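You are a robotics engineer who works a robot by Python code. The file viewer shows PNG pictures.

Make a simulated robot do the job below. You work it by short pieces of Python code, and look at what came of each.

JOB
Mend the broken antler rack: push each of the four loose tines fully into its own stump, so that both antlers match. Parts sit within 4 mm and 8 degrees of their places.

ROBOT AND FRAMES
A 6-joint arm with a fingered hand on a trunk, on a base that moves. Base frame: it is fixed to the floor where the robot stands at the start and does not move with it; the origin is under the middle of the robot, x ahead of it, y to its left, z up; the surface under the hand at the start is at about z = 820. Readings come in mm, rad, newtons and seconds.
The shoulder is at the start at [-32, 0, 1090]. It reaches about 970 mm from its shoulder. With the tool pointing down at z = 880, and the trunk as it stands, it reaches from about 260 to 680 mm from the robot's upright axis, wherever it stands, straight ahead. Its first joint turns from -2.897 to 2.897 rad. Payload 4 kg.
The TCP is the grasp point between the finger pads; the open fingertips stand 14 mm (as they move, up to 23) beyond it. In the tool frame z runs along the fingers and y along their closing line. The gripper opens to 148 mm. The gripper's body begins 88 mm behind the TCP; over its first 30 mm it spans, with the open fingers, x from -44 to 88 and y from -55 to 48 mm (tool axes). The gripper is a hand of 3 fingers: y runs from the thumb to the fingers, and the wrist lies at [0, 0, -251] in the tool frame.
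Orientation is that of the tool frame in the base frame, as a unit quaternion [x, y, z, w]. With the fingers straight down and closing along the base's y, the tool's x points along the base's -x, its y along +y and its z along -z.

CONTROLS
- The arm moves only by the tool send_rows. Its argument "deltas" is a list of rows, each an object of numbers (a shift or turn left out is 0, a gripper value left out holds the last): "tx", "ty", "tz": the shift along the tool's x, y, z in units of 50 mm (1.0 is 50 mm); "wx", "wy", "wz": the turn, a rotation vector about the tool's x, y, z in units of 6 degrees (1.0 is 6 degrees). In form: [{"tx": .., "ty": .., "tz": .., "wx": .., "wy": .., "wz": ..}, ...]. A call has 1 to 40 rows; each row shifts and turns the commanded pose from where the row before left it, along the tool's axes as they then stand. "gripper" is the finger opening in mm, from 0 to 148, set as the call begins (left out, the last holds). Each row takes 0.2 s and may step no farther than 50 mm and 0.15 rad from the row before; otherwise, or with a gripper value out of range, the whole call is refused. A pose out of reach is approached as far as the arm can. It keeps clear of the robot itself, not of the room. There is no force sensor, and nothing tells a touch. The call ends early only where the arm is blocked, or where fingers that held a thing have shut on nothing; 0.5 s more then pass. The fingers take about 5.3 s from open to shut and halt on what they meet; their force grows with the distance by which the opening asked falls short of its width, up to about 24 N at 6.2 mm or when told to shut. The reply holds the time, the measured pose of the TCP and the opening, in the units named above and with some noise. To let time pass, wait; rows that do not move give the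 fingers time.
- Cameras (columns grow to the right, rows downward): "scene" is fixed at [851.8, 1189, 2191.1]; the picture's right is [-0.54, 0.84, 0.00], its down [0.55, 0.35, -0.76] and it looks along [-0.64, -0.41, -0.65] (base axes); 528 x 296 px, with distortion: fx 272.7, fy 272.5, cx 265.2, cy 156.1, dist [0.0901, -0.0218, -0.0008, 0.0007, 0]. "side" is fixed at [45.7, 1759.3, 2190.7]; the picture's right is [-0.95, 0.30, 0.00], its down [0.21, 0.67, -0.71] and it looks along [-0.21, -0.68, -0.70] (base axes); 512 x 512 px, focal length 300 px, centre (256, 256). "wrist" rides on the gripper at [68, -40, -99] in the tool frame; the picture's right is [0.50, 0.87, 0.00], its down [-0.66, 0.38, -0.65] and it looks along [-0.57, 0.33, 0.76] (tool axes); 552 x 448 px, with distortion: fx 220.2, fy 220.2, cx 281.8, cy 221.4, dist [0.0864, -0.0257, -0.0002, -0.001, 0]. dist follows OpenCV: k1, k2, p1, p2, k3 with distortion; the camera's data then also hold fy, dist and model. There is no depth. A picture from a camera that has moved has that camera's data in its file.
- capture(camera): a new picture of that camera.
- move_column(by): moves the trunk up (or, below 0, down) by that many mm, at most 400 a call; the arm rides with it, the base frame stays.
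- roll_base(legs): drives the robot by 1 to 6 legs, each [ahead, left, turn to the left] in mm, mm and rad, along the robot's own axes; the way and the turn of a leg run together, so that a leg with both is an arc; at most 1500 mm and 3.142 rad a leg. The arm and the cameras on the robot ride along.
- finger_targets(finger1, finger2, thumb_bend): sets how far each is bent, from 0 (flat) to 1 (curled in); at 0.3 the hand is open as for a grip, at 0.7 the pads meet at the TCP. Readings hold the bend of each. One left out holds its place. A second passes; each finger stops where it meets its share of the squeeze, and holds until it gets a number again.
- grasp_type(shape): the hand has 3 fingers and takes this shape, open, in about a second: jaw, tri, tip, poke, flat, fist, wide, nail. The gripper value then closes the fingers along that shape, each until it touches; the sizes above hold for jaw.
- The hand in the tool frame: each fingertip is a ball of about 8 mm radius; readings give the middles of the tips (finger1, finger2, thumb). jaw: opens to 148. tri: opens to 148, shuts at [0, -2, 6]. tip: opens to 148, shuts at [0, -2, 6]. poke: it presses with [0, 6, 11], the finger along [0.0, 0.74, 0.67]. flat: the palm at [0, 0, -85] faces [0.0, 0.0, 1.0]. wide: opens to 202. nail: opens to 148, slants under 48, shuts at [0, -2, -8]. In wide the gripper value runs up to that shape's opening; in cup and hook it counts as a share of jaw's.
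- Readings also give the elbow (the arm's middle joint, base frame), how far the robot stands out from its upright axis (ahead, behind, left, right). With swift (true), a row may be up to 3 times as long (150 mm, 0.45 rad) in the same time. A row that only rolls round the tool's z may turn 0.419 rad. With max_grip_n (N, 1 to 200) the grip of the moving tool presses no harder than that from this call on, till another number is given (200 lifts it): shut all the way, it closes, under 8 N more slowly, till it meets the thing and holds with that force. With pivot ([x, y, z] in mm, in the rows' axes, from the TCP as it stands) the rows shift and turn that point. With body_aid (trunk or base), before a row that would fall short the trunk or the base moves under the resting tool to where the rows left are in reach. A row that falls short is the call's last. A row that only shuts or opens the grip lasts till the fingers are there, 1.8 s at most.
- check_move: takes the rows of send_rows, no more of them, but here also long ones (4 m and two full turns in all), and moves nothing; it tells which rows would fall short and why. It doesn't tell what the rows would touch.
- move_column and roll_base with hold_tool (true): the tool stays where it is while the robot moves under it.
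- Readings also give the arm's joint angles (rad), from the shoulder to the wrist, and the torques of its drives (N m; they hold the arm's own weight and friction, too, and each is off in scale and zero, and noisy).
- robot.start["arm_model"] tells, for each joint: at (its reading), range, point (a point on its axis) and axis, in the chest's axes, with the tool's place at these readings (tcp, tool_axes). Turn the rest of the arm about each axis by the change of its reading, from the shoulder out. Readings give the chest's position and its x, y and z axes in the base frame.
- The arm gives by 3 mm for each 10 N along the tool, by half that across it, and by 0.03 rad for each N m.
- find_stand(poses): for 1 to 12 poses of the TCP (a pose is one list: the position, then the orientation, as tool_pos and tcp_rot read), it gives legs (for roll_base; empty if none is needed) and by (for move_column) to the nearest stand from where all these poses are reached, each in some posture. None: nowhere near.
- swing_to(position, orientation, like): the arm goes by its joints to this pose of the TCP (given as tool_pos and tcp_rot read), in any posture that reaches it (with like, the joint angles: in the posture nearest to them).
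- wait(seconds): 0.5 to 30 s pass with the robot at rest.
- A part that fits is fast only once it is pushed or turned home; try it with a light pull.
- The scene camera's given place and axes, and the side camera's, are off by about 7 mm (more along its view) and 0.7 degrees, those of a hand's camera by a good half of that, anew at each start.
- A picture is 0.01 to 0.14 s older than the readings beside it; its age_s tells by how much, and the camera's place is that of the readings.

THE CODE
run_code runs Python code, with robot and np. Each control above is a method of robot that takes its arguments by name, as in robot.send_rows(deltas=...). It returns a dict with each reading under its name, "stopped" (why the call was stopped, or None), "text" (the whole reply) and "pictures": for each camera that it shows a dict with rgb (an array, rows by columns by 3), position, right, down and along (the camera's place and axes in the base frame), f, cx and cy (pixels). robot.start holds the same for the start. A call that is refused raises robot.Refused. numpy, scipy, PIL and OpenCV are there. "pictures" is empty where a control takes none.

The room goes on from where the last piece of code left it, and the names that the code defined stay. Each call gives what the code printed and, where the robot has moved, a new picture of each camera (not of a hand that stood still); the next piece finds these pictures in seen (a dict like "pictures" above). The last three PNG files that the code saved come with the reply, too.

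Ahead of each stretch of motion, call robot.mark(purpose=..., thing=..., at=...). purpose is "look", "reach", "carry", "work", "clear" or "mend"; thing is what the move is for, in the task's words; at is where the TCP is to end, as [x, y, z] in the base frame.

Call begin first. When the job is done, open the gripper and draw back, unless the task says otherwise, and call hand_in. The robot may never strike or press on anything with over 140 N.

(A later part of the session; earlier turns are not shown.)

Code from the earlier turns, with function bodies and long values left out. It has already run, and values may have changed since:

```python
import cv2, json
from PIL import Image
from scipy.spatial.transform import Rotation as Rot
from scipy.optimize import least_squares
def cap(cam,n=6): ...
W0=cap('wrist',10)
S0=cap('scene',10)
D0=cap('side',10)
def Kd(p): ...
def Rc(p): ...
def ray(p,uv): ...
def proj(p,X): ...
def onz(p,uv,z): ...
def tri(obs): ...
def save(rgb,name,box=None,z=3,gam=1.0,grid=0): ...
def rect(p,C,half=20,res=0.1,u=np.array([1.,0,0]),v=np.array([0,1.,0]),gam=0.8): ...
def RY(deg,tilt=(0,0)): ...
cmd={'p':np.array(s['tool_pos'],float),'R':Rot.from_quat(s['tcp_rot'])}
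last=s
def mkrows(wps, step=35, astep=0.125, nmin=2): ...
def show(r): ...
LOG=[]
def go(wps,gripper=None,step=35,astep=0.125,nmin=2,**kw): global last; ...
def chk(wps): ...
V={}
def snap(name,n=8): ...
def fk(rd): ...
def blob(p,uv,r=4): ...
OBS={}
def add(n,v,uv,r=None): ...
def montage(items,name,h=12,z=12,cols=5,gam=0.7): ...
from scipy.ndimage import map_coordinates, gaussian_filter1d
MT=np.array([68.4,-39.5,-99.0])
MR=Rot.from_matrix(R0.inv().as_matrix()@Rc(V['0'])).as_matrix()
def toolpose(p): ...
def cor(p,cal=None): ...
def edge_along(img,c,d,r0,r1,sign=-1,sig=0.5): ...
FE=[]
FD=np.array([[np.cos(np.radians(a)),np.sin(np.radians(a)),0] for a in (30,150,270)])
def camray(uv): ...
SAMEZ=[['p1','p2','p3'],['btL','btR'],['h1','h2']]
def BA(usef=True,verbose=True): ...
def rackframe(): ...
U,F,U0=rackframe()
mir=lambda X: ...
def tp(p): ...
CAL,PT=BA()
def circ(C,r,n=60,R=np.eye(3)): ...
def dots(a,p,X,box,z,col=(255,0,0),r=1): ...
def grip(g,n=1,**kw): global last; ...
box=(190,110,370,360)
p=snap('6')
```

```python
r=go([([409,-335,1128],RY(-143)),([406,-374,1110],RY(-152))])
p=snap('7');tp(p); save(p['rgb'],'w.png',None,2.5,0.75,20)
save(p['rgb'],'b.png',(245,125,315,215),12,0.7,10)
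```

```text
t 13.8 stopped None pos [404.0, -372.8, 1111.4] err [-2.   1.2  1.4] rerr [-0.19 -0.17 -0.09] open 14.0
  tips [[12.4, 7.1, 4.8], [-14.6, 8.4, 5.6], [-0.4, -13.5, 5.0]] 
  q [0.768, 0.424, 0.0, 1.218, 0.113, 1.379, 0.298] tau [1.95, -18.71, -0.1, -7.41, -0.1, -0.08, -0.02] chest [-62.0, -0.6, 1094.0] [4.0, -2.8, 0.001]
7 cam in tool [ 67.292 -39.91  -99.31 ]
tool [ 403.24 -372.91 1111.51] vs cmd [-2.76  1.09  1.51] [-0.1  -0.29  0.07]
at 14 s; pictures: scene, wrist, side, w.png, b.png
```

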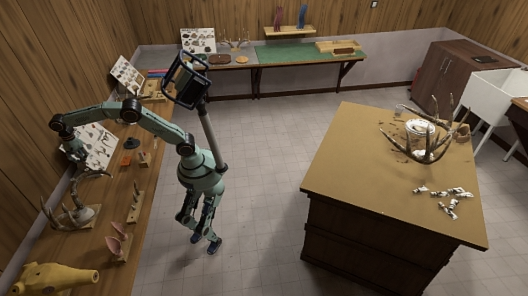

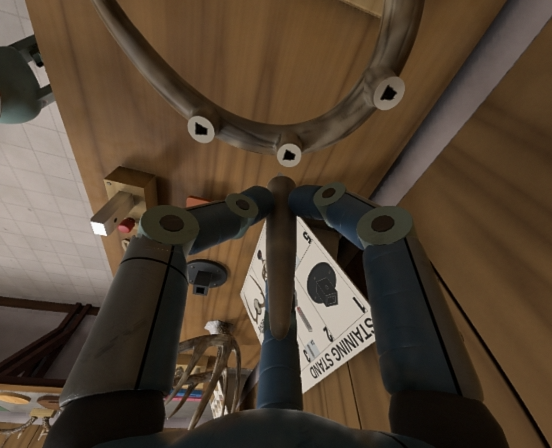

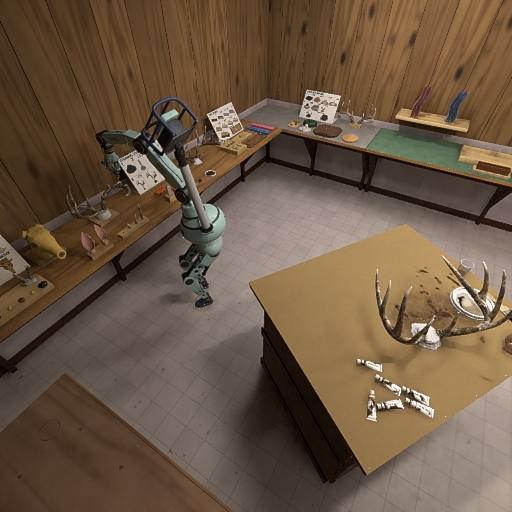

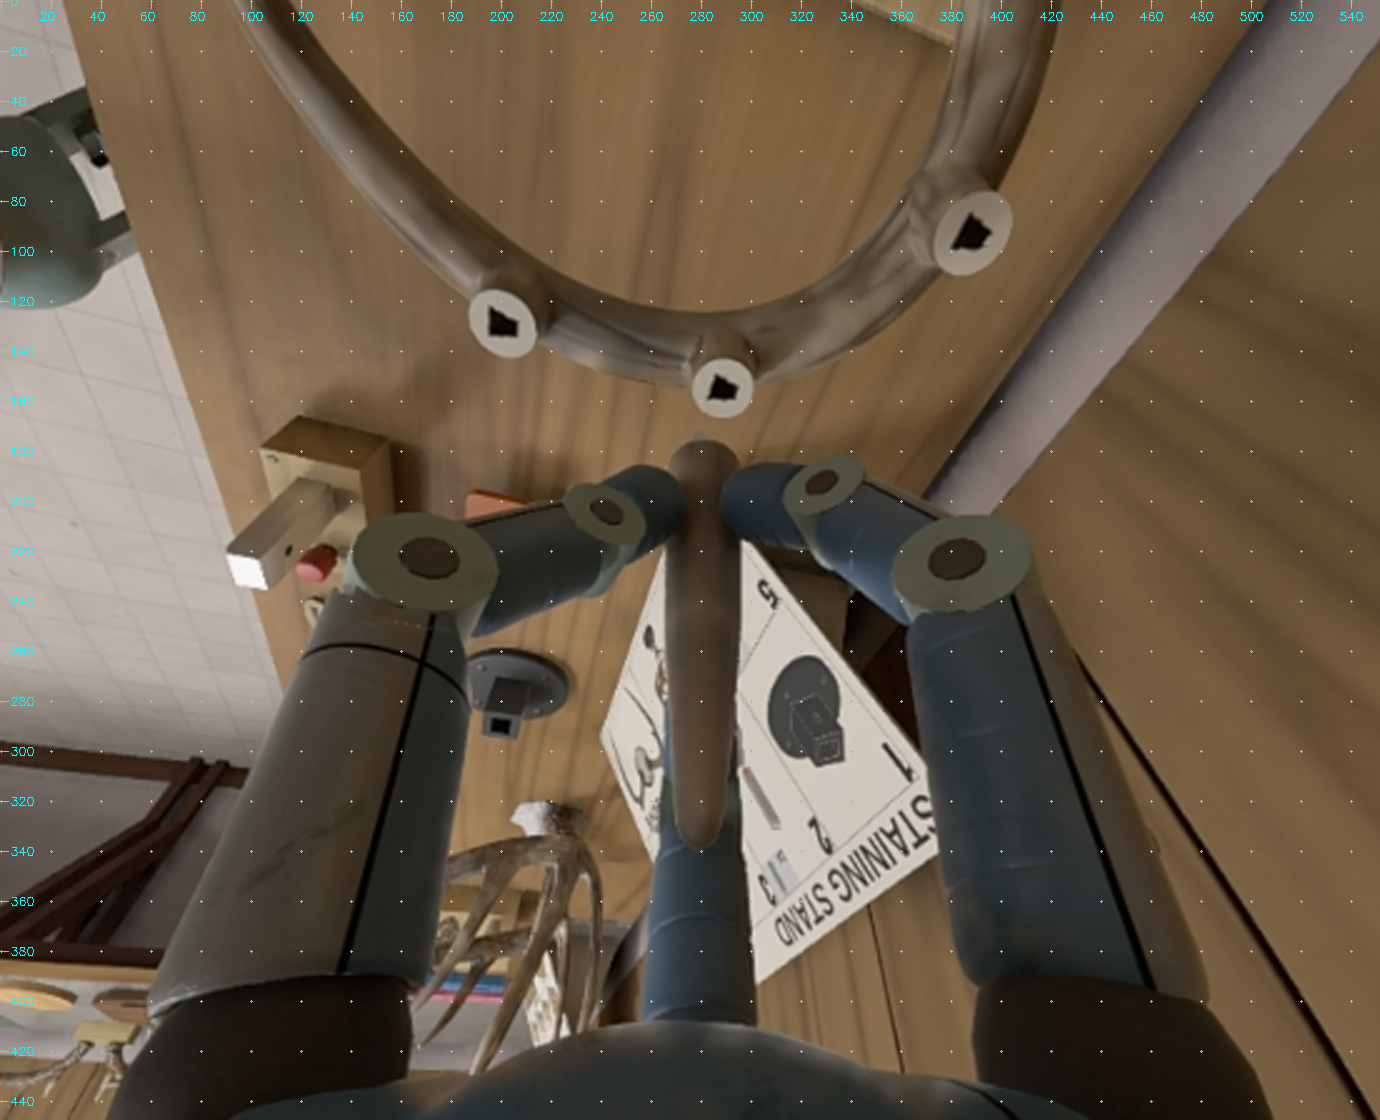

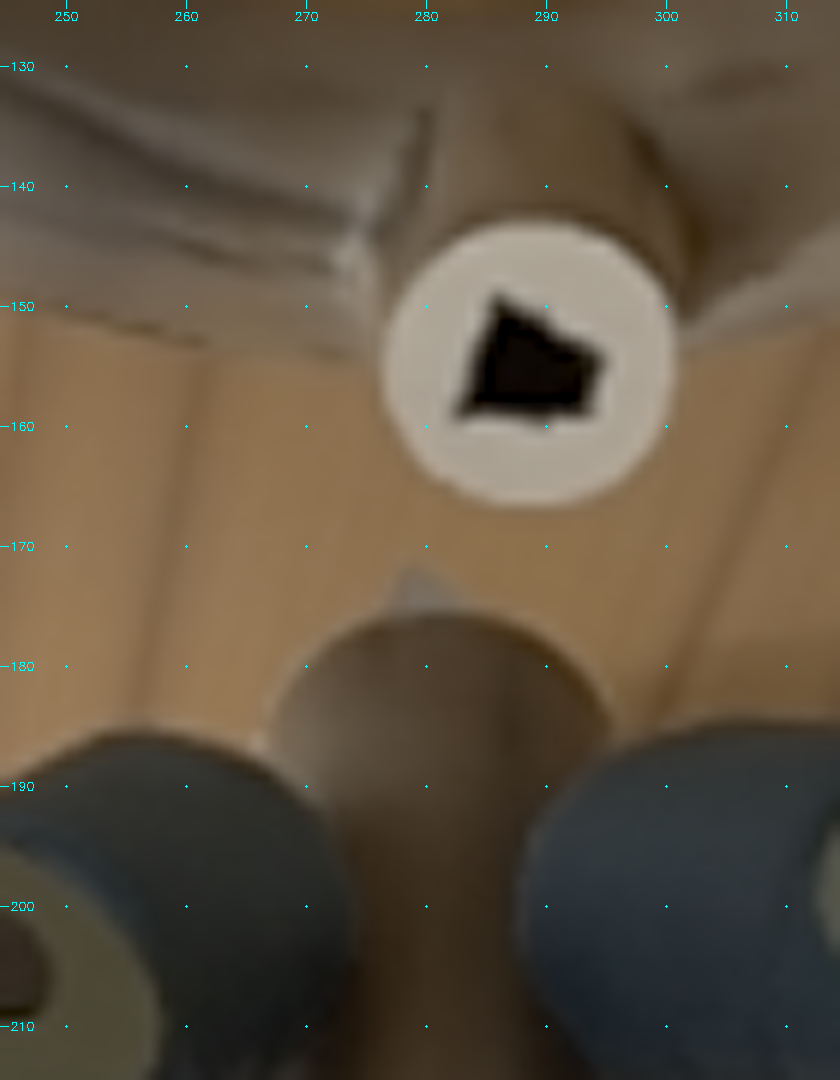

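```python
DV={}
def cor(p,cal=None,dv=None):
    cal=CAL if cal is None else cal
    t,R=toolpose(p); q=dict(p)
    if dv is None: dv=p.get('dv',np.zeros(6))
    M=R@MR@Rot.from_rotvec(np.radians(cal[3:6])).as_matrix()
    M=Rot.from_rotvec(np.radians(dv[3:])).as_matrix()@M
    q['position']=t+R@(MT+cal[:3])+dv[:3]; q['right'],q['down'],q['along']=M.T; return q
def circfit(v,uv,z,r0=7.5,r1=13,sign=-1):
    p=cor(V[v]); C=onz(p,uv,z); img=p['rgb'][...,2]
    for it in range(3):
        E=[];G=[]
        for an in np.linspace(0,2*np.pi,72,endpoint=False):
            d=np.array([np.cos(an),np.sin(an),0]); rs=np.arange(r0,r1,0.05)
            q=proj(p,C+np.outer(rs,d)); pr=map_coordinates(img,[q[:,1],q[:,0]],order=1,mode='nearest')
            g=sign*gaussian_filter1d(pr,8,order=1,mode='nearest'); i=np.argmax(g); E.append((C+rs[i]*d)[:2]);G.append(g[i])
        E=np.array(E);G=np.array(G)/np.median(G)
        r=least_squares(lambda x:(np.linalg.norm(E-x[:2],axis=1)-x[2])*np.minimum(G,1),[C[0],C[1],(r0+r1)/2],loss='soft_l1',f_scale=0.2)
        C=np.r_[r.x[:2],z]
    print(v,'circle',C.round(2),'r',r.x[2].round(2),'rms',r.fun.std().round(2)); return proj(p,C)[0]
for n,v,uv,z in [('s4','0',(95,40),1032),('s3','0',(34,56.8),1032),('s2','0',(45.6,122.4),1017),('s3','6',(224.7,269.7),1032),('s1','6',(319,239.5),982),('s4','7',(200.7,129),1032),('s3','7',(288.6,154.7),1032),('s2','7',(388.6,93),1017)]:
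    add(n,v,circfit(v,uv,z))
add('hD','5',circfit('5',(281,158.5),850,4.5,9,1))
add('h1','6',(194.2,54.2),4.5);add('p1','6',(290.5,165.3),3.2);add('p2','6',(371.7,135.8),3.5);add('btR','6',(216.7,155.9));add('btL','6',(487,46.2));add('Bt','6',(222.7,10.3))
add('h2','5',(314.5,156),5.5);add('p2','5',(205,280),3.5);add('p1','5',(79,240),5);add('d1','5',(359,324.5),2.8);add('p4','5',(70,290),3.5);add('Ct','5',(211.3,144.6))
add('Ct','3',(185,185.5))
def BA(verbose=True,sp=0.4,sr=0.08):
    names=[n for n,o in OBS.items() if len(o)>1]
    X0=np.array([tri([(cor(V[v]),uv) for v,uv in OBS[n].items()])[0] for n in names])
    views=sorted({v for n in names for v in OBS[n]}); nv=len(views); o0=22+6*nv
    idx={v:[i for i,n in enumerate(names) if v in OBS[n]] for v in views}
    uvs={v:np.array([OBS[names[i]][v] for i in idx[v]]) for v in views}
    sg={v:np.array([np.hypot(0.15 if names[i][0] in 'hpeds' else 0.3,220*(0.08 if names[i][0]=='s' else 0.25)/((X0[i]-V[v]['position'])@V[v]['along'])) for i in idx[v]])[:,None] for v in views}
    fr=camray([e for _,_,e in FE]); fv=np.array([int(v) for v,_,_ in FE]); fk_=np.array([k for _,k,_ in FE])
    rad=np.array([[np.hypot(*V[v]['rd']['fingertips'][k][:2]) for k in range(3)] for v in '012']); rad[0]=82;rad[2]=32
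    TP={v:toolpose(V[v]) for v in views}; K,dd=Kd(W0)
    def f(x,det=False):
        cal=x[:6];X=x[o0:].reshape(-1,3);res=[];D={}; dv=x[22:o0].reshape(-1,6)
        M=MR@Rot.from_rotvec(np.radians(cal[3:])).as_matrix(); o=MT+cal[:3]
        dR=Rot.from_rotvec(np.radians(dv[:,3:])).as_matrix()
        for j,v in enumerate(views):
            t,R=TP[v]; c=(X[idx[v]]-(t+R@o+dv[j,:3]))@(dR[j]@R@M)
            e=cv2.projectPoints(c,np.zeros(3),np.zeros(3),K,dd)[0][:,0]-uvs[v]; D[v]=e; res.append((e/sg[v]).ravel())
        for g in SAMEZ:
            z=np.array([X[names.index(n),2] for n in g if n in names])
            if len(z)>1: res.append((z-z.mean())/0.2)
        off=x[7:13].reshape(3,2); dr=x[13:22].reshape(3,3)
        C=FD[fk_]*(rad[fv,fk_]+off[fv,0]+dr[fv,fk_])[:,None]+np.outer(6+off[fv,1],[0,0,1])
        fe=np.linalg.norm(np.cross(C-o,fr@M.T),axis=1)-(8+x[6])
        res+= [fe/0.5,cal[:3]/3,cal[3:]/0.4,[x[6]/1.5],x[7:13]/1.5,x[13:22]/0.3,dv[:,:3].ravel()/sp,dv[:,3:].ravel()/sr]
        if det: return D,fe
        return np.concatenate(res)
    r=least_squares(f,np.r_[CAL,np.zeros(16+6*nv),X0.ravel()],loss='soft_l1',f_scale=2,x_scale='jac',max_nfev=30)
    sd=np.sqrt(np.diag(np.linalg.inv(r.jac.T@r.jac)))
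    D,fe=f(r.x,True); X=r.x[o0:].reshape(-1,3)
    print('cal',r.x[:6],'sd',sd[:6],'fing',r.x[6:13],fe.std())
    for j,v in enumerate(views):
        V[v]['dv']=r.x[22:o0].reshape(-1,6)[j]
        if verbose: print(v,V[v]['dv'],round(float(np.sqrt((D[v]**2).mean())),2))
    for i,n in enumerate(names): print(n,X[i].round(2),sd[o0:].reshape(-1,3)[i].round(1),{v:D[v][idx[v].index(i)].round(1).tolist() for v in OBS[n] if np.abs(D[v][idx[v].index(i)]).max()>0.5})
    return r.x[:6],dict(zip(names,X))
CAL,PT=BA()
montage([(n+v,v,OBS[n][v]) for v in '567' for n in OBS if v in OBS[n]]+[('Ct4','4',OBS['Ct']['3'])],'m.png',14,10)
```

```text
0 circle [ 359.01 -320.42 1032.  ] r 10.01 rms 0.14
0 circle [ 406.6 -374.2 1032. ] r 10.45 rms 0.15
0 circle [ 491.97 -380.08 1017.  ] r 10.84 rms 0.31
6 circle [ 409.37 -372.92 1032.  ] r 10.45 rms 0.32
6 circle [ 542.46 -312.79  982.  ] r 9.89 rms 0.38
7 circle [ 363.42 -322.78 1032.  ] r 9.85 rms 0.09
7 circle [ 410.04 -375.94 1032.  ] r 10.24 rms 0.12
7 circle [ 494.42 -381.74 1017.  ] r 10.87 rms 0.11
5 circle [434.23 -17.36 850.  ] r 6.12 rms 0.11
cal [ 2.532  0.195  2.811 -0.275 -0.192  0.143] sd [0.388 0.325 1.053 0.079 0.094 0.069] fing [ 0.931  1.043 -0.484  1.386 -0.185  0.786 -0.04 ] 0.1452835550065483
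0 [-0.08  -0.544  0.052 -0.07   0.053 -0.001] 0.12
1 [-0.065  0.12   0.2    0.066 -0.026 -0.003] 0.12
2 [ 0.239  0.062 -0.086 -0.034 -0.037 -0.011] 0.16
3 [-0.136 -0.064 -0.354  0.055  0.041  0.006] 0.13
5 [ 0.643  0.032  0.243 -0.009 -0.158 -0.004] 0.08
6 [-0.453 -0.076 -0.205 -0.046  0.161  0.027] 0.6
7 [-0.058  0.427  0.131  0.039  0.005 -0.015] 0.08
h1 [ 296.24 -164.26  846.76] [0.4 0.4 1.5] {}
h2 [443.32  10.48 846.75] [0.6 0.4 1.5] {}
p1 [ 479.41 -272.21  841.6 ] [0.5 0.6 1.3] {}
p2 [ 592.36 -174.31  841.57] [0.7 0.6 1.3] {}
p3 [ 677.36 -273.63  841.53] [1.  0.9 1.3] {}
e1 [544.54  37.29 853.1 ] [0.9 0.6 1.4] {}
d1 [803.08  33.54 836.75] [1.6 0.9 1.6] {}
eye [806.83  68.52 994.06] [4.  1.5 2.5] {}
Dt [417.46 -12.26 952.1 ] [0.5 0.3 1.2] {}
Ct [397.31 -52.06 890.87] [0.5 0.4 1.3] {}
Bt [ 336.22 -105.99  918.11] [0.4 0.4 1.4] {'0': [-0.5, 0.2], '6': [-2.2, -0.1]}
btR [ 367.28 -208.92 1014.09] [0.4 0.5 1.3] {}
btL [ 546.59  -54.49 1014.03] [0.8 0.5 1.3] {}
L1 [ 618.67 -240.35 1023.19] [1.7 0.9 1.7] {}
L3 [ 685.36 -125.66 1135.31] [2.2 0.7 1.4] {}
L4 [ 646.22  -71.19 1101.3 ] [2.5 0.7 1.7] {}
s2 [ 493.49 -381.27 1016.89] [0.5 0.6 1.3] {}
p4 [ 563.92 -369.98  841.56] [0.8 1.2 1.3] {}
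s4 [ 361.31 -323.09 1028.56] [0.4 0.4 1.2] {}
s3 [ 408.97 -376.6  1029.97] [0.4 0.5 1.2] {}
at 14 s; pictures: m.png
```

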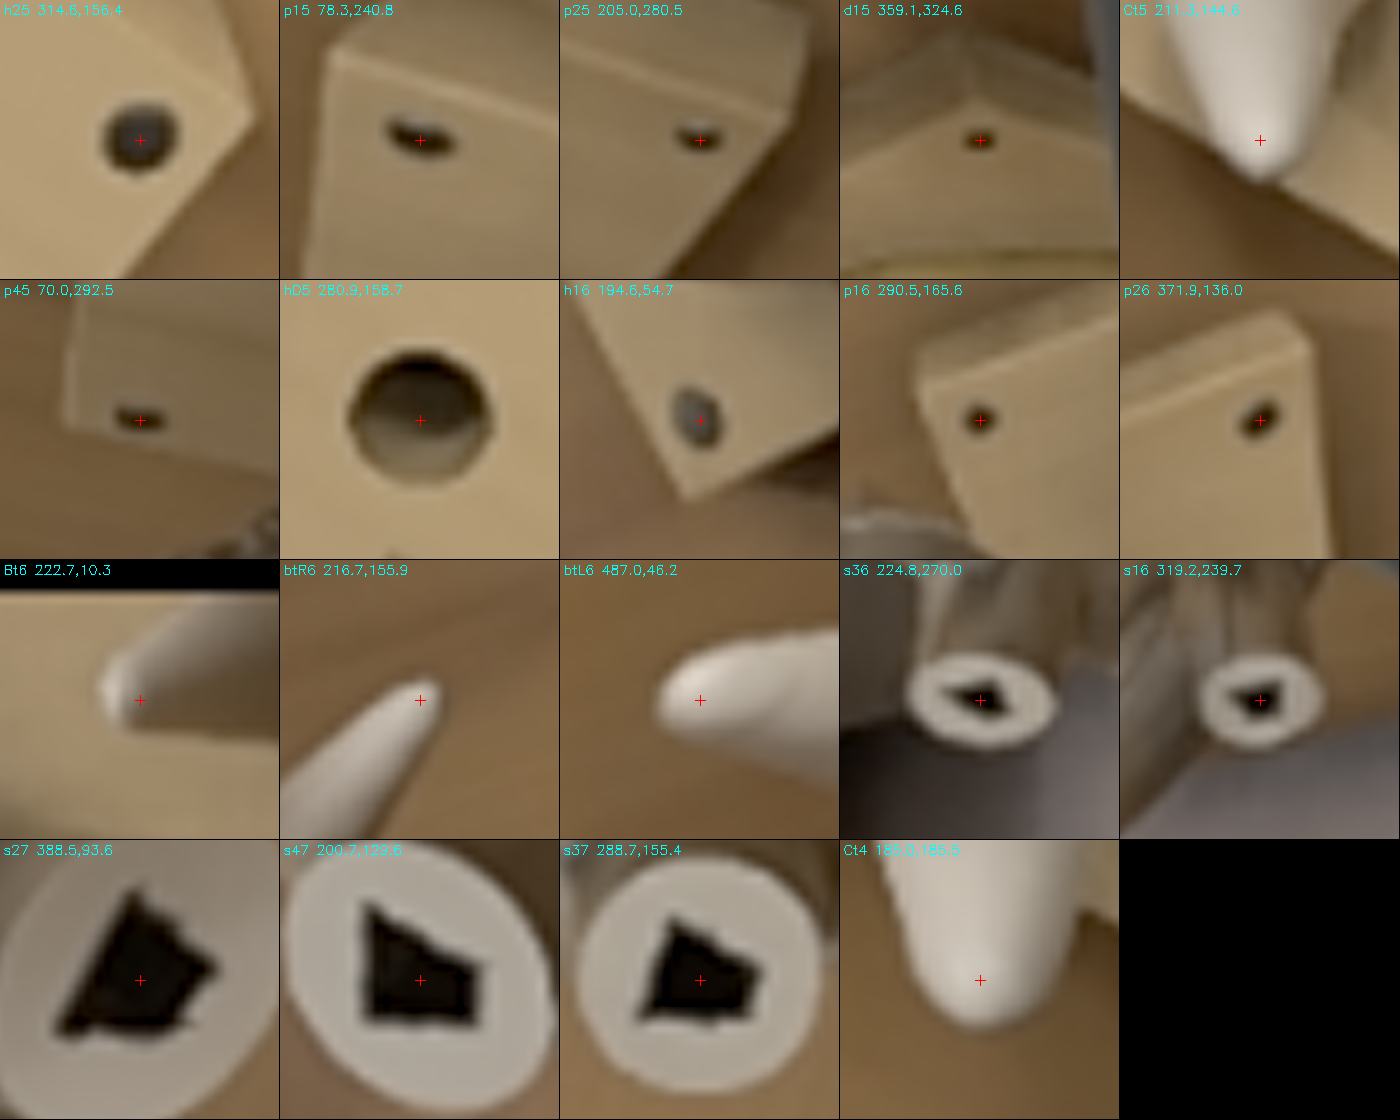

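```python
add('Bt','6',(220.9,9.6))
CAL,PT=BA(False)
U,F,U0=rackframe()
ZH=PT['h2'][2]-0.6
Hc=(PT['h1']+PT['h2'])/2
BASE={k:np.r_[(Hc+U*(i-1.5)*60)[:2],ZH] for i,k in enumerate('ABCD')}
print(BASE,'hole',onz(cor(V['5']),OBS['hD']['5'],ZH))
def pol(d): return (round(float(np.hypot(d[0],d[1])),1),round(float(np.degrees(np.arctan2(d[1],d[0]))),1),round(float(d[2]),1))
for k in 'BCD': print(k,pol(PT[k+'t']-BASE[k]))
for n in '34': print(n,pol(mir(PT['L'+n])-PT['s'+n]))
def arcfit(p,C,R=np.eye(3),r=None,span=70,r0=7.5,r1=12.5):
    # near-side rim of a tine's base; p corrected picture
    C=np.array(C,float); a0=np.arctan2(*(p['position']-C)[1::-1])
    for it in range(3):
        E=[]
        for an in a0+np.radians(np.linspace(-span,span,31)):
            d=np.array([np.cos(an),np.sin(an),0]); rs=np.arange(r0,r1,0.05); q=proj(p,C+np.outer(rs,d))
            pr=map_coordinates(p['rgb'][...,0],[q[:,1],q[:,0]],order=1)
            g=gaussian_filter1d(pr,7,order=1,mode='nearest'); E.append((C+rs[np.argmax(np.abs(g))]*d)[:2])
        E=np.array(E)
        f=least_squares(lambda x:np.r_[np.linalg.norm(E-x[:2],axis=1)-x[2],0 if r is None else 100*(x[2]-r)],[C[0],C[1],r or 10],loss='soft_l1',f_scale=0.15)
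        C[:2]=f.x[:2]
    print('arc',C.round(2),f.x[2].round(2),f.fun.std().round(2)); return C
def pose(p):
    q=cor(p); M=MR@Rot.from_rotvec(np.radians(CAL[3:])).as_matrix(); R=Rc(q)@M.T; return q['position']-R@(MT+CAL[:3]),R
def totool(p,X): t,R=pose(p); return (np.array(X)-t)@R
def toworld(p,x): t,R=pose(p); return t+np.array(x)@R.T
arcfit(cor(V['3']),BASE['D'])
b3=arcfit(cor(V['3']),BASE['D'],r=9.9); bt=totool(V['3'],b3); print(bt,totool(V['3'],BASE['D']),totool(V['3'],PT['Dt']))
arcfit(cor(V['7']),toworld(V['7'],bt))
b7=arcfit(cor(V['7']),toworld(V['7'],bt),r=10.2); print(totool(V['7'],b7))
Image.fromarray(np.hstack([rect(cor(V['7']),PT[k],14,0.07,U,F) for k in ['s4','s3','s2']])).save('a.png')
box=(255,165,305,350)
Image.fromarray(np.hstack([save(V[k]['rgb'],None,box,6,0.6,10) for k in '34567'])).save('b.png')
```

```text
cal [ 2.565  0.211  2.826 -0.284 -0.203  0.144] sd [0.384 0.323 1.053 0.079 0.093 0.069] fing [ 0.939  1.048 -0.489  1.398 -0.185  0.797 -0.038] 0.14419019363507074
h1 [ 296.34 -164.31  846.57] [0.4 0.4 1.5] {}
h2 [443.41  10.49 846.56] [0.6 0.4 1.5] {}
p1 [ 479.44 -272.26  841.61] [0.5 0.6 1.3] {}
p2 [ 592.42 -174.38  841.58] [0.7 0.6 1.3] {}
p3 [ 677.41 -273.75  841.54] [1.  0.9 1.3] {}
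e1 [544.63  37.28 853.05] [0.9 0.6 1.4] {}
d1 [803.19  33.51 836.76] [1.6 0.9 1.6] {}
eye [807.03  68.53 994.01] [4.  1.5 2.5] {}
Dt [417.47 -12.25 952.08] [0.5 0.3 1.2] {}
Ct [397.31 -52.07 890.86] [0.5 0.4 1.3] {}
Bt [ 336.13 -105.72  918.67] [0.4 0.4 1.3] {'6': [-0.7, 0.1]}
btR [ 367.32 -208.98 1013.99] [0.4 0.5 1.3] {}
btL [ 546.73  -54.55 1013.93] [0.8 0.5 1.3] {}
L1 [ 618.71 -240.39 1023.2 ] [1.7 0.9 1.7] {}
L3 [ 685.44 -125.68 1135.32] [2.2 0.7 1.4] {}
L4 [ 646.33  -71.19 1101.28] [2.5 0.7 1.7] {}
s2 [ 493.48 -381.29 1016.93] [0.5 0.6 1.3] {}
p4 [ 563.98 -370.13  841.57] [0.8 1.2 1.3] {}
s4 [ 361.32 -323.12 1028.53] [0.4 0.4 1.2] {}
s3 [ 408.98 -376.64 1029.95] [0.4 0.5 1.2] {}
rack ang 40.79186785952765 [np.float64(259.92442154311806), np.float64(259.8491329372436)]
{'A': array([ 301.736, -135.709,  845.963]), 'B': array([347.162, -96.511, 845.963]), 'C': array([392.587, -57.312, 845.963]), 'D': array([438.012, -18.113, 845.963])} hole [437.826 -18.251 845.963]
B (14.4, -140.1, 72.7)
C (7.1, 48.0, 44.9)
D (21.4, 164.1, 106.1)
3 (21.5, 66.6, 105.4)
4 (15.2, 58.1, 72.7)
arc [438.87 -18.47 845.96] 10.74 0.11
arc [437.92 -18.18 845.96] 9.9 0.25
[-3.642  2.415 36.072] [-3.662  2.529 36.072] [ 15.411  -8.165 -69.946]
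arc [ 401.86 -375.93 1075.5 ] 10.17 0.06
arc [ 401.83 -375.96 1075.5 ] 10.2 0.07
[-2.972  2.364 36.075]
at 14 s; pictures: a.png, b.png
```

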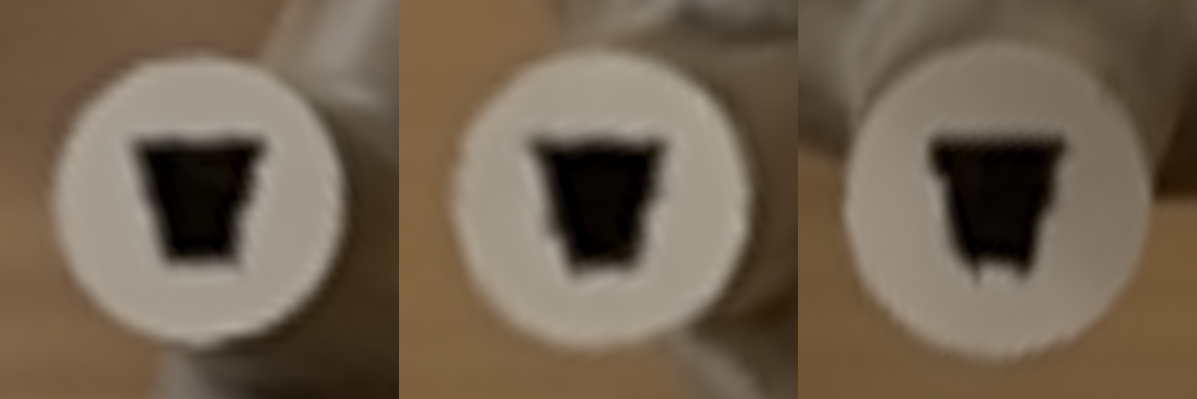

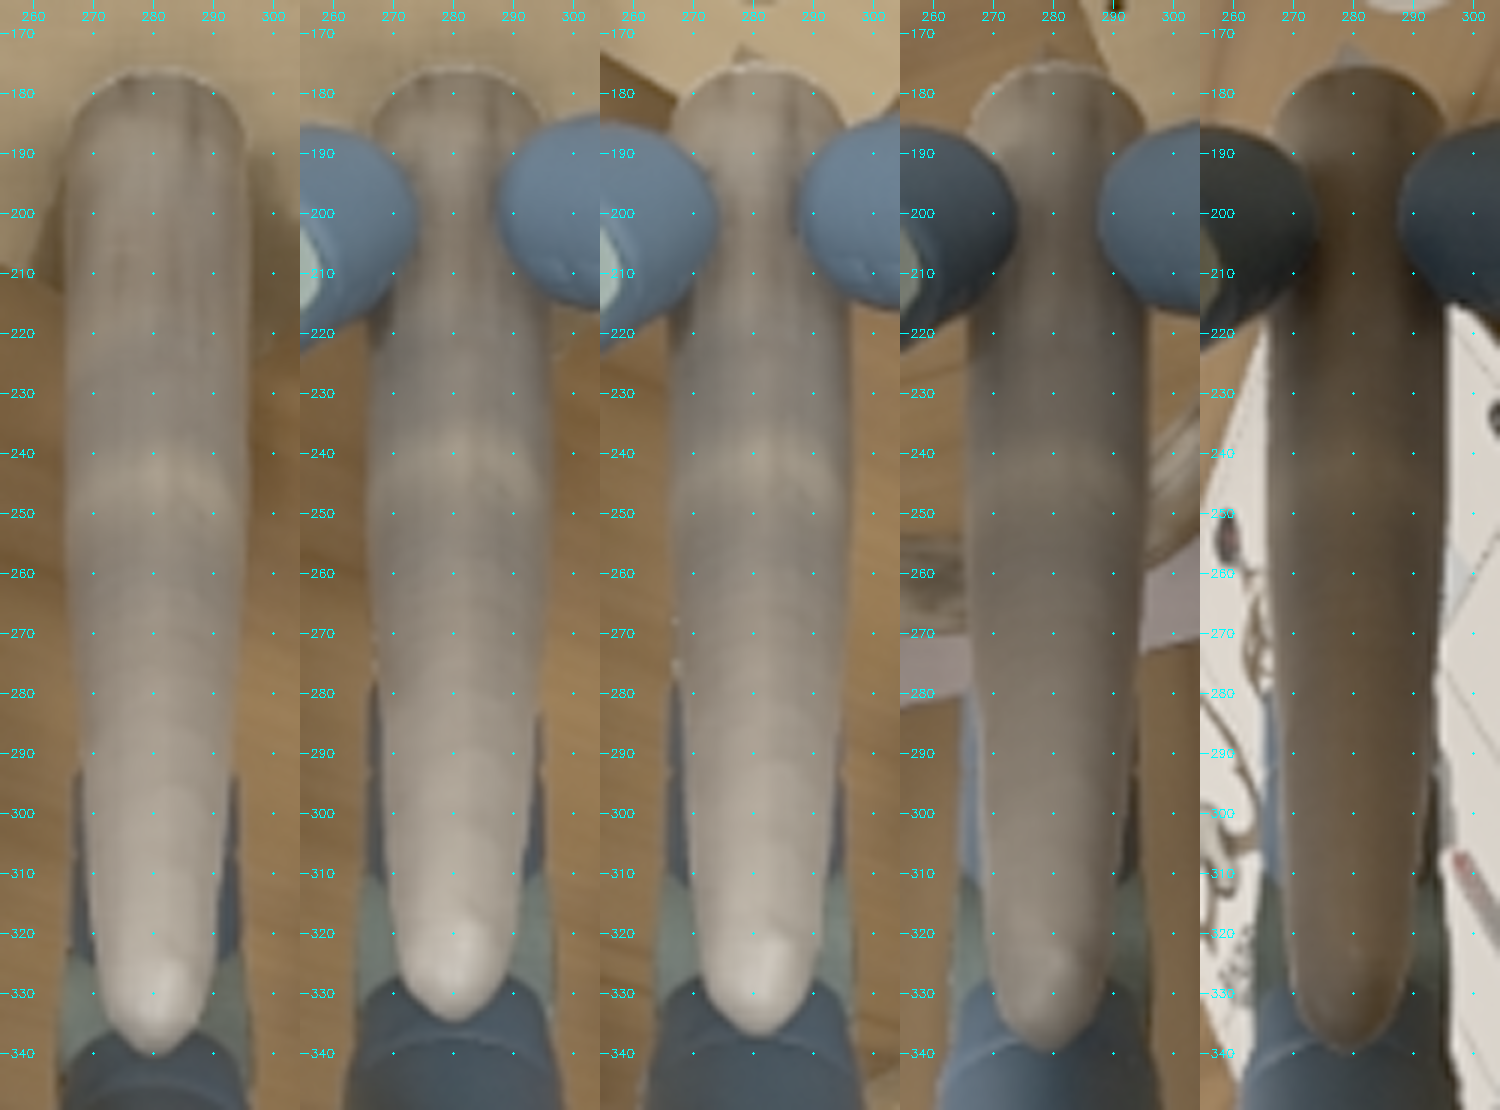

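```python
bt=totool(V['7'],b7)
o,rr=ray(cor(V['7']),(278.5,171.3))
for L in (14,16,18,20):
    d=onz(cor(V['7']),(278.5,171.3),b7[2]-L)-b7; print(L,pol(d))
def aim(v,S,h,Rw,bt):
    # command that puts the tine's base h over S, from the error seen in view v
    t,R=pose(V[v]); cp,cR=V[v]['cmd']
    want=np.array(S)+[0,0,h]-Rw.apply(bt)
    return cp+(want-t), Rw*Rot.from_matrix(R).inv()*cR
w=aim('7',PT['s3'],26,RY(-146),bt);print(w[0])
robot.mark(purpose='carry',thing='loose tine (second longest)',at=[float(x) for x in w[0].round()])
r=go([w],step=10)
p=snap('8');tp(p)
def stumpfit(v,S,r,mask_v=None,span=180):
    p=cor(V[v]); C=np.array(S,float); img=p['rgb'][...,2]; a0=np.arctan2(*(p['position']-C)[1::-1])
    for it in range(4):
        E=[];G=[]
        for an in a0+np.radians(np.linspace(-span,span,60)):
            d=np.array([np.cos(an),np.sin(an),0]); w=3.2 if it<2 else 1.5; rs=np.arange(r-w,r+w,0.05)
            q=proj(p,C+np.outer(rs,d)); pr=map_coordinates(img,[q[:,1],q[:,0]],order=1,mode='nearest')
            g=-gaussian_filter1d(pr,8,order=1,mode='nearest'); i=np.argmax(g); E.append((C+rs[i]*d)[:2]);G.append(g[i])
        E=np.array(E);G=np.array(G)/np.median(G)
        f=least_squares(lambda x:(np.linalg.norm(E-x,axis=1)-r)*np.clip(G,0,1),C[:2],loss='soft_l1',f_scale=0.15); C[:2]=f.x
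    print('stump',C.round(2),'vs',(C-S).round(2),'rms',f.fun.std().round(2)); return C
S8=stumpfit('8',PT['s3'],10.36,span=120)
b8=arcfit(cor(p),toworld(p,bt),r=10.2);print(totool(p,b8),'base-stump',b8-S8)
save(p['rgb'],'b.png',(245,135,315,205),14,0.7,10)
```

```text
14 (6.0, 77.1, -14.0)
16 (5.0, 81.4, -16.0)
18 (4.0, 87.9, -18.0)
20 (3.2, 98.2, -20.0)
[ 412.96  -374.581 1090.443]
t 15.1 stopped None pos [412.1, -375.1, 1089.5] err [-0.86 -0.52 -0.94] rerr [ 0.15 -0.11 -0.12] open 14.0
  tips [[12.4, 7.1, 4.8], [-14.6, 8.4, 5.6], [-0.4, -13.5, 5.0]] 
  q [0.754, 0.461, 0.0, 1.22, 0.113, 1.351, 0.206] tau [2.34, -19.84, -0.15, -7.36, 0.01, -0.07, 0.05] chest [-61.9, -0.7, 1094.0] [4.0, -2.8, 0.001]
8 cam in tool [ 69.385 -39.961 -99.277]
tool [ 412.68 -374.03 1089.67] vs cmd [-0.28  0.55 -0.77] [ 0.24 -0.11 -0.09]
stump [ 409.57 -376.64 1029.95] vs [0.59 0.   0.  ] rms 0.13
arc [ 411.51 -377.38 1053.59] 10.2 0.61
[-2.837  2.335 36.075] base-stump [ 1.939 -0.744 23.635]
at 15 s; pictures: scene, wrist, side, b.png
```

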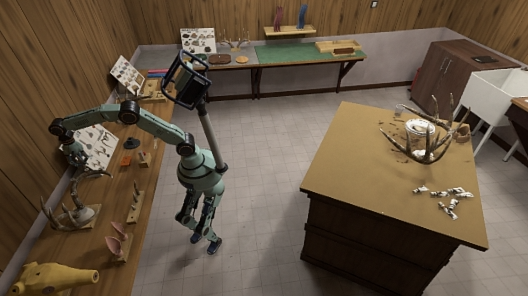

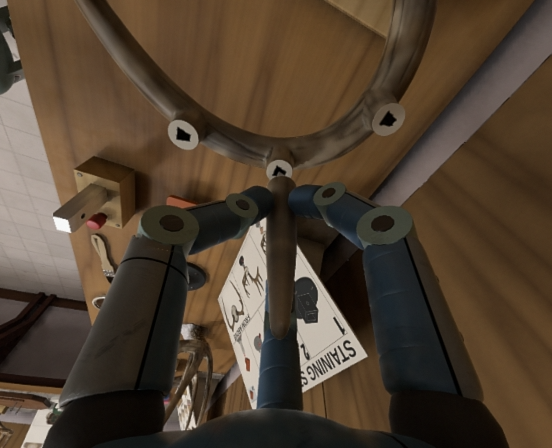

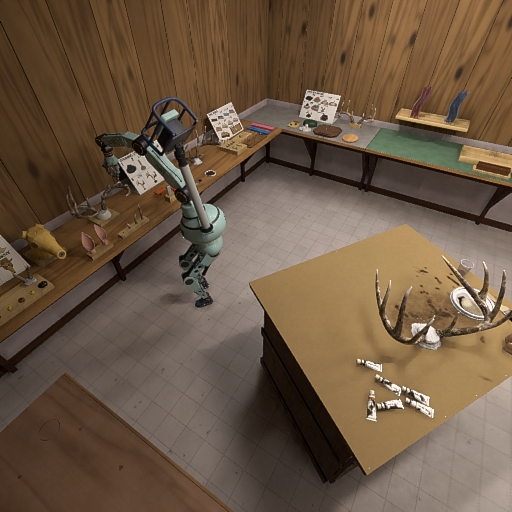

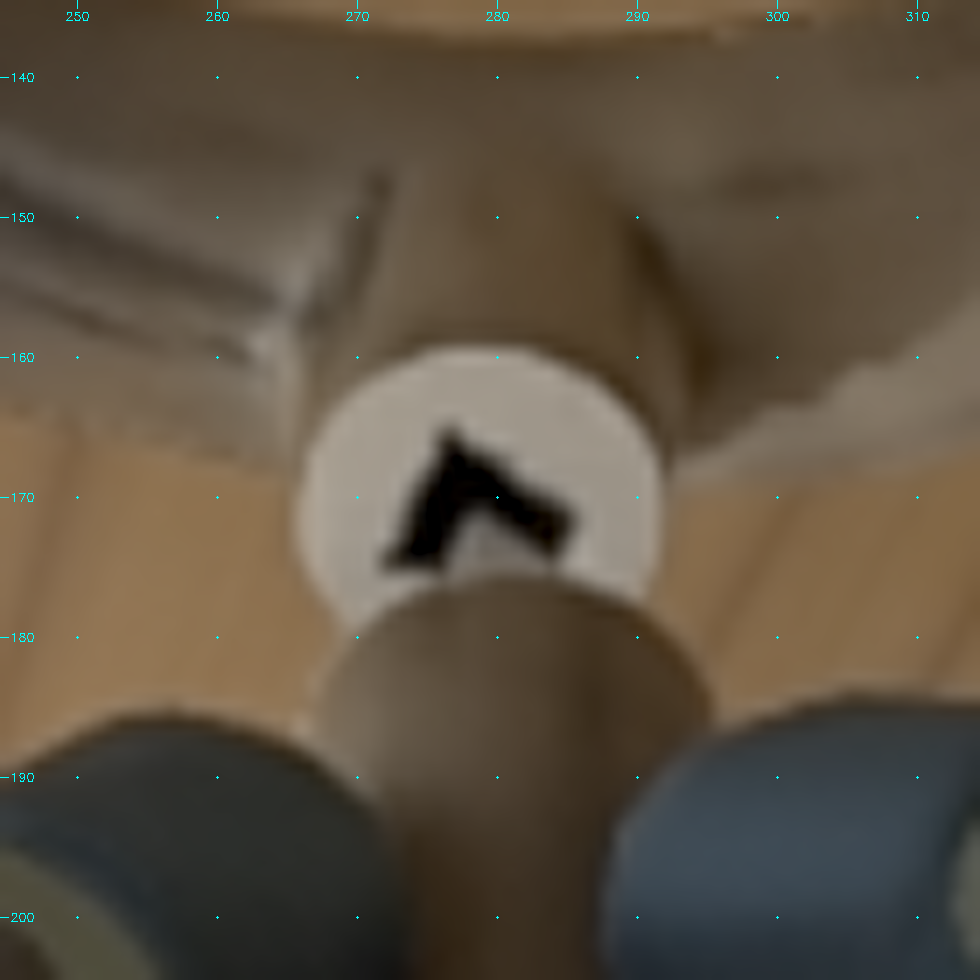

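```python
add('s3','8',proj(cor(V['8']),S8)[0])
for n in ['s2','s4']: add(n,'8',circfit('8',proj(cor(V['8']),PT[n])[0],PT[n][2]))
import io,contextlib
with contextlib.redirect_stdout(io.StringIO()): CAL,PT=BA()
print(CAL,V['8']['dv'],PT['s3'],PT['h2'])
ZH=PT['h2'][2]-0.6
bt[2]=totool(V['3'],np.r_[BASE['D'][:2],ZH])[2]
bt=totool(V['7'],arcfit(cor(V['7']),toworld(V['7'],bt),r=10.2)); print(bt)
S8=stumpfit('8',PT['s3'],10.36,span=120)
e=toworld(V['8'],bt)-S8;print(e)
r=go([(cmd['p']-e+[0,0,19],cmd['R'])],step=5)
p=snap('9');tp(p);p['dv']=V['8']['dv']
S9=stumpfit('9',PT['s3'],10.36,span=100); print(toworld(p,bt)-S9)
save(p['rgb'],'b.png',(245,135,315,205),14,0.7,10)
```

```text
8 circle [ 493.75 -381.38 1016.93] r 10.82 rms 0.13
8 circle [ 361.88 -323.36 1028.53] r 10.02 rms 0.09
[ 2.545  0.193  2.846 -0.285 -0.192  0.141] [-0.159  0.109  0.211  0.     0.019 -0.011] [ 409.154 -376.818 1029.677] [443.481  10.53  846.397]
arc [ 401.94 -376.14 1075.25] 10.2 0.07
[-3.031  2.406 36.209]
stump [ 409.23 -376.73 1029.68] vs [0.08 0.09 0.  ] rms 0.13
[ 1.938 -0.701 23.998]
t 16.2 stopped None pos [411.1, -373.7, 1085.1] err [ 0.08  0.18 -0.35] rerr [ 0.15 -0.11 -0.23] open 14.0
  tips [[12.4, 7.1, 4.8], [-14.3, 7.6, 4.6], [-0.4, -13.5, 5.0]] 
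  q [0.756, 0.459, 0.0, 1.236, 0.113, 1.335, 0.204] tau [2.31, -19.69, -0.16, -7.7, -0.05, -0.01, 0.03] chest [-62.0, -0.7, 1094.0] [4.0, -2.8, 0.001]
9 cam in tool [ 67.949 -40.042 -99.776]
tool [ 410.75 -373.44 1085.72] vs cmd [-0.27  0.44  0.27] [ 0.24 -0.21 -0.1 ]
stump [ 408.85 -376.71 1029.68] vs [-0.3   0.11  0.  ] rms 0.14
[ 0.453 -0.126 20.039]
at 16 s; pictures: scene, wrist, side, b.png
```

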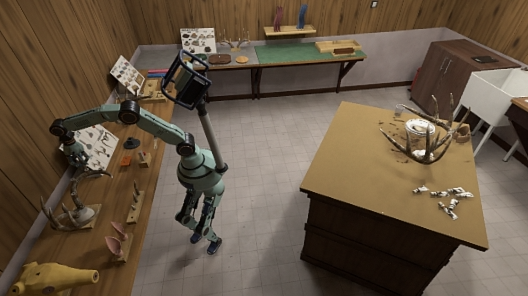

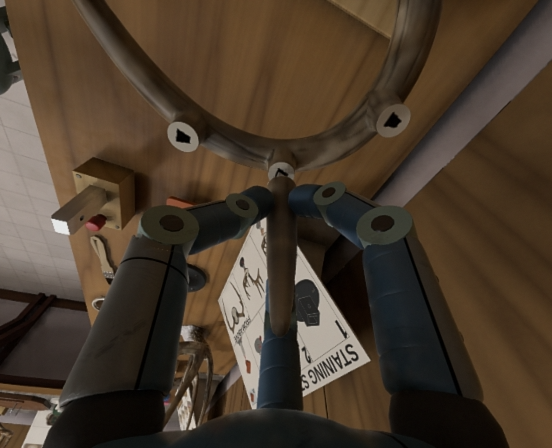

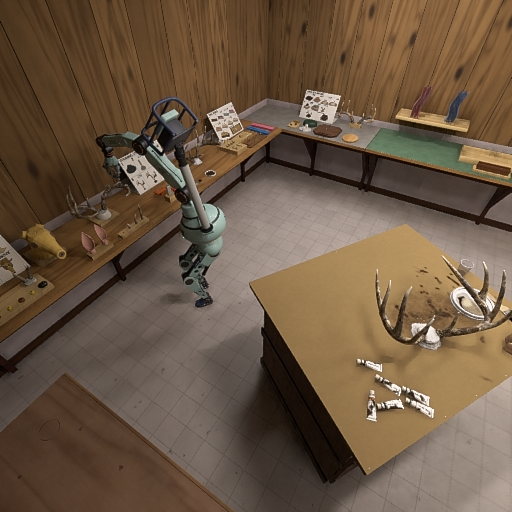

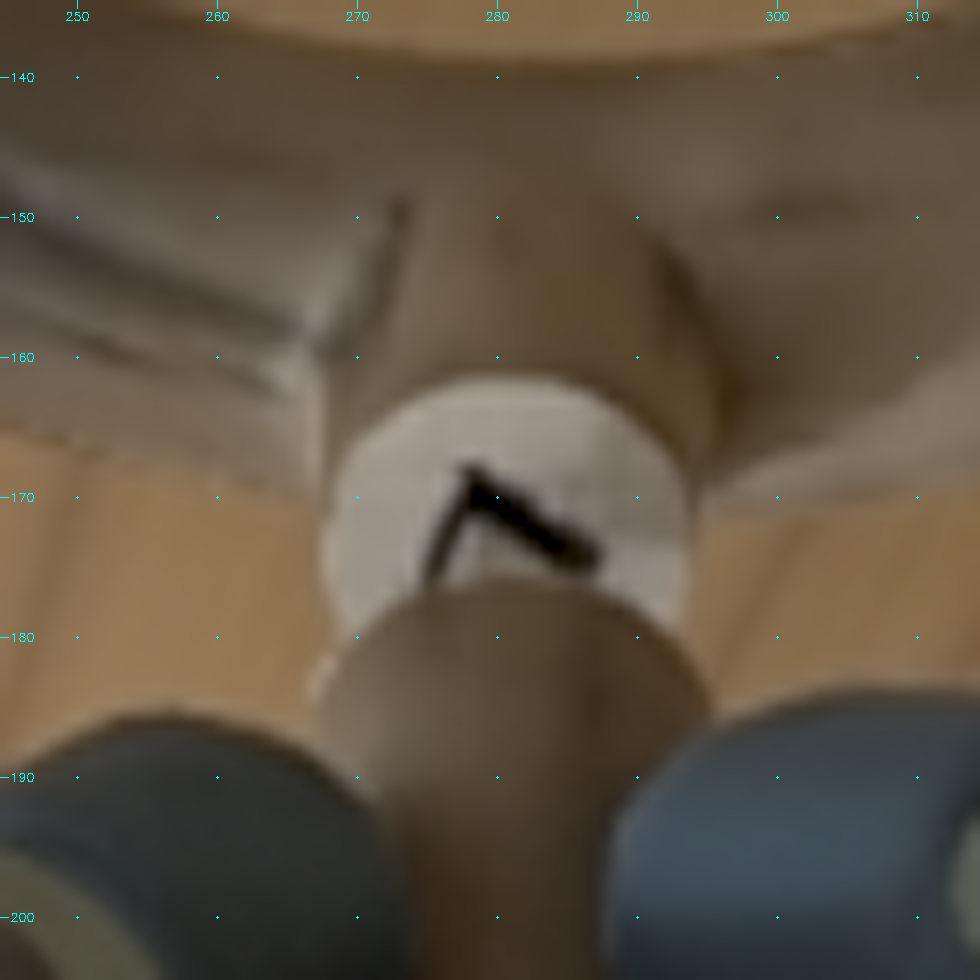

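```python
robot.mark(purpose='work',thing='loose tine (second longest) into its stump',at=[411,-374,1062])
r=go([(cmd['p']+[-0.2,0.1,-10],cmd['R'])],step=3)
p=snap('10');tp(p);p['dv']=V['8']['dv']
print(toworld(p,bt)-PT['s3'])
box=(245,150,315,350)
Image.fromarray(np.hstack([save(V[k]['rgb'],None,box,6,0.6,10) for k in ['8','9','10']])).save('b.png')
```

```text
t 17.7 stopped None pos [409.6, -373.3, 1074.1] err [-1.22  0.48 -1.35] rerr [ 0.04 -0.15 -0.23] open 14.5
  tips [[12.4, 7.1, 4.8], [-14.3, 7.6, 4.6], [-0.4, -13.5, 5.0]] 
  q [0.752, 0.459, 0.0, 1.264, 0.113, 1.306, 0.204] tau [1.73, -19.66, -0.07, -7.18, 0.21, 0.08, 0.02] chest [-62.0, -0.8, 1094.0] [4.0, -2.8, 0.001]
10 cam in tool [ 69.417 -39.433 -99.395]
tool [ 410.62 -372.52 1074.25] vs cmd [-0.2   1.26 -1.19] [ 0.25 -0.13 -0.09]
[-0.031  0.903  8.576]
at 18 s; pictures: scene, wrist, side, b.png
```

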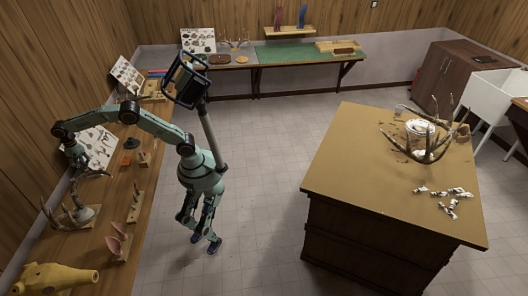

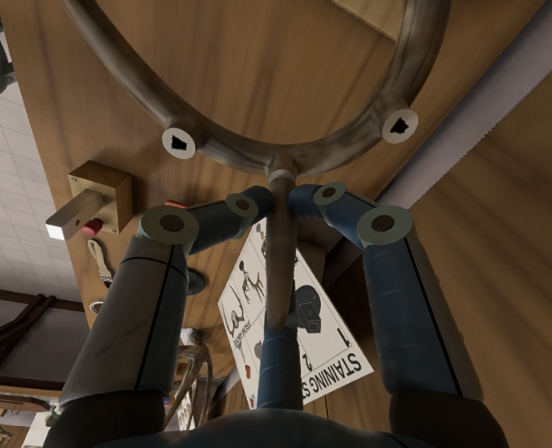

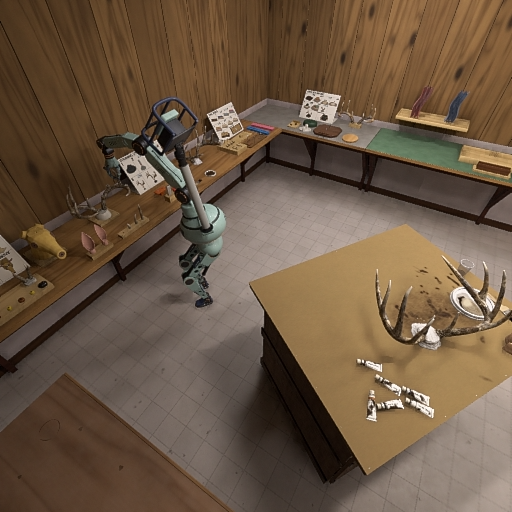

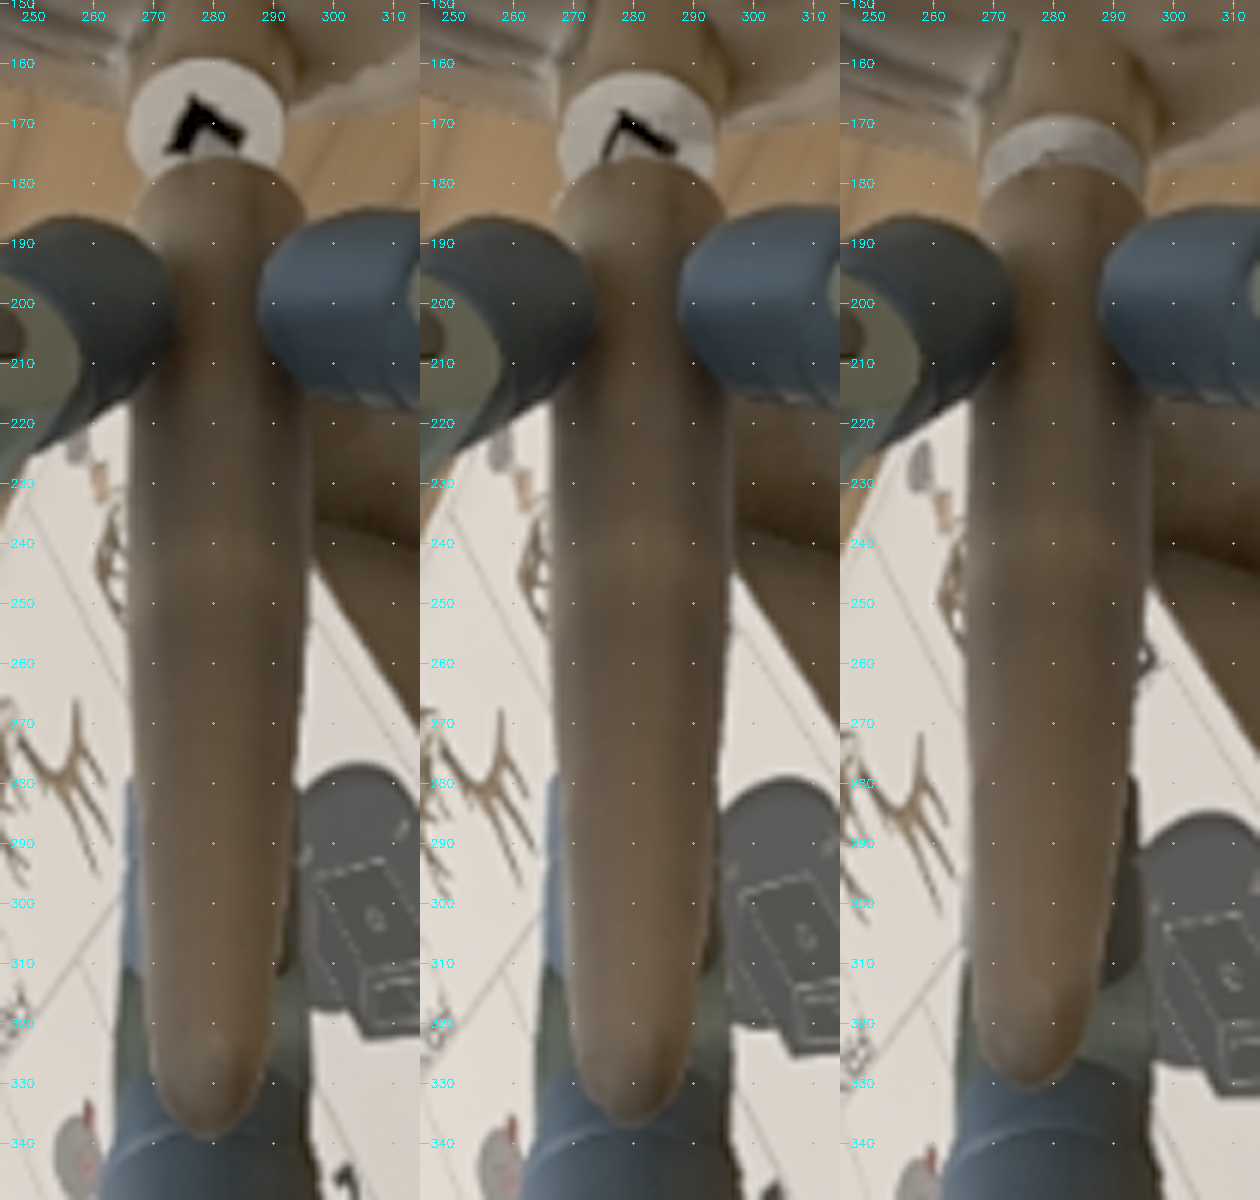

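```python
r=go([(cmd['p']+[0,-0.9,-4],cmd['R']),(cmd['p']+[0,-0.9,-14.5],cmd['R'])],step=3)
p=snap('11');tp(p);p['dv']=V['8']['dv']
print(toworld(p,bt)-PT['s3'])
Image.fromarray(np.hstack([save(V[k]['rgb'],None,box,6,0.6,10) for k in ['9','10','11']])).save('b.png')
```

```text
t 19.4 stopped None pos [410.1, -374.7, 1063.3] err [-0.72 -0.02  2.35] rerr [ 0.08 -0.26 -0.23] open 14.5
  tips [[12.4, 7.1, 4.8], [-14.3, 7.6, 4.6], [-0.4, -13.5, 5.0]] 
  q [0.752, 0.471, 0.0, 1.281, 0.115, 1.279, 0.201] tau [1.81, -18.15, -0.06, -6.63, 0.08, -0.19, 0.02] chest [-62.1, -0.6, 1094.0] [4.0, -2.8, 0.001]
11 cam in tool [ 68.942 -39.458 -98.885]
tool [ 410.63 -374.22 1063.01] vs cmd [-0.19  0.46  2.07] [ 0.27 -0.16 -0.05]
[-0.001 -0.78  -2.668]
at 19 s; pictures: scene, wrist, side, b.png
```

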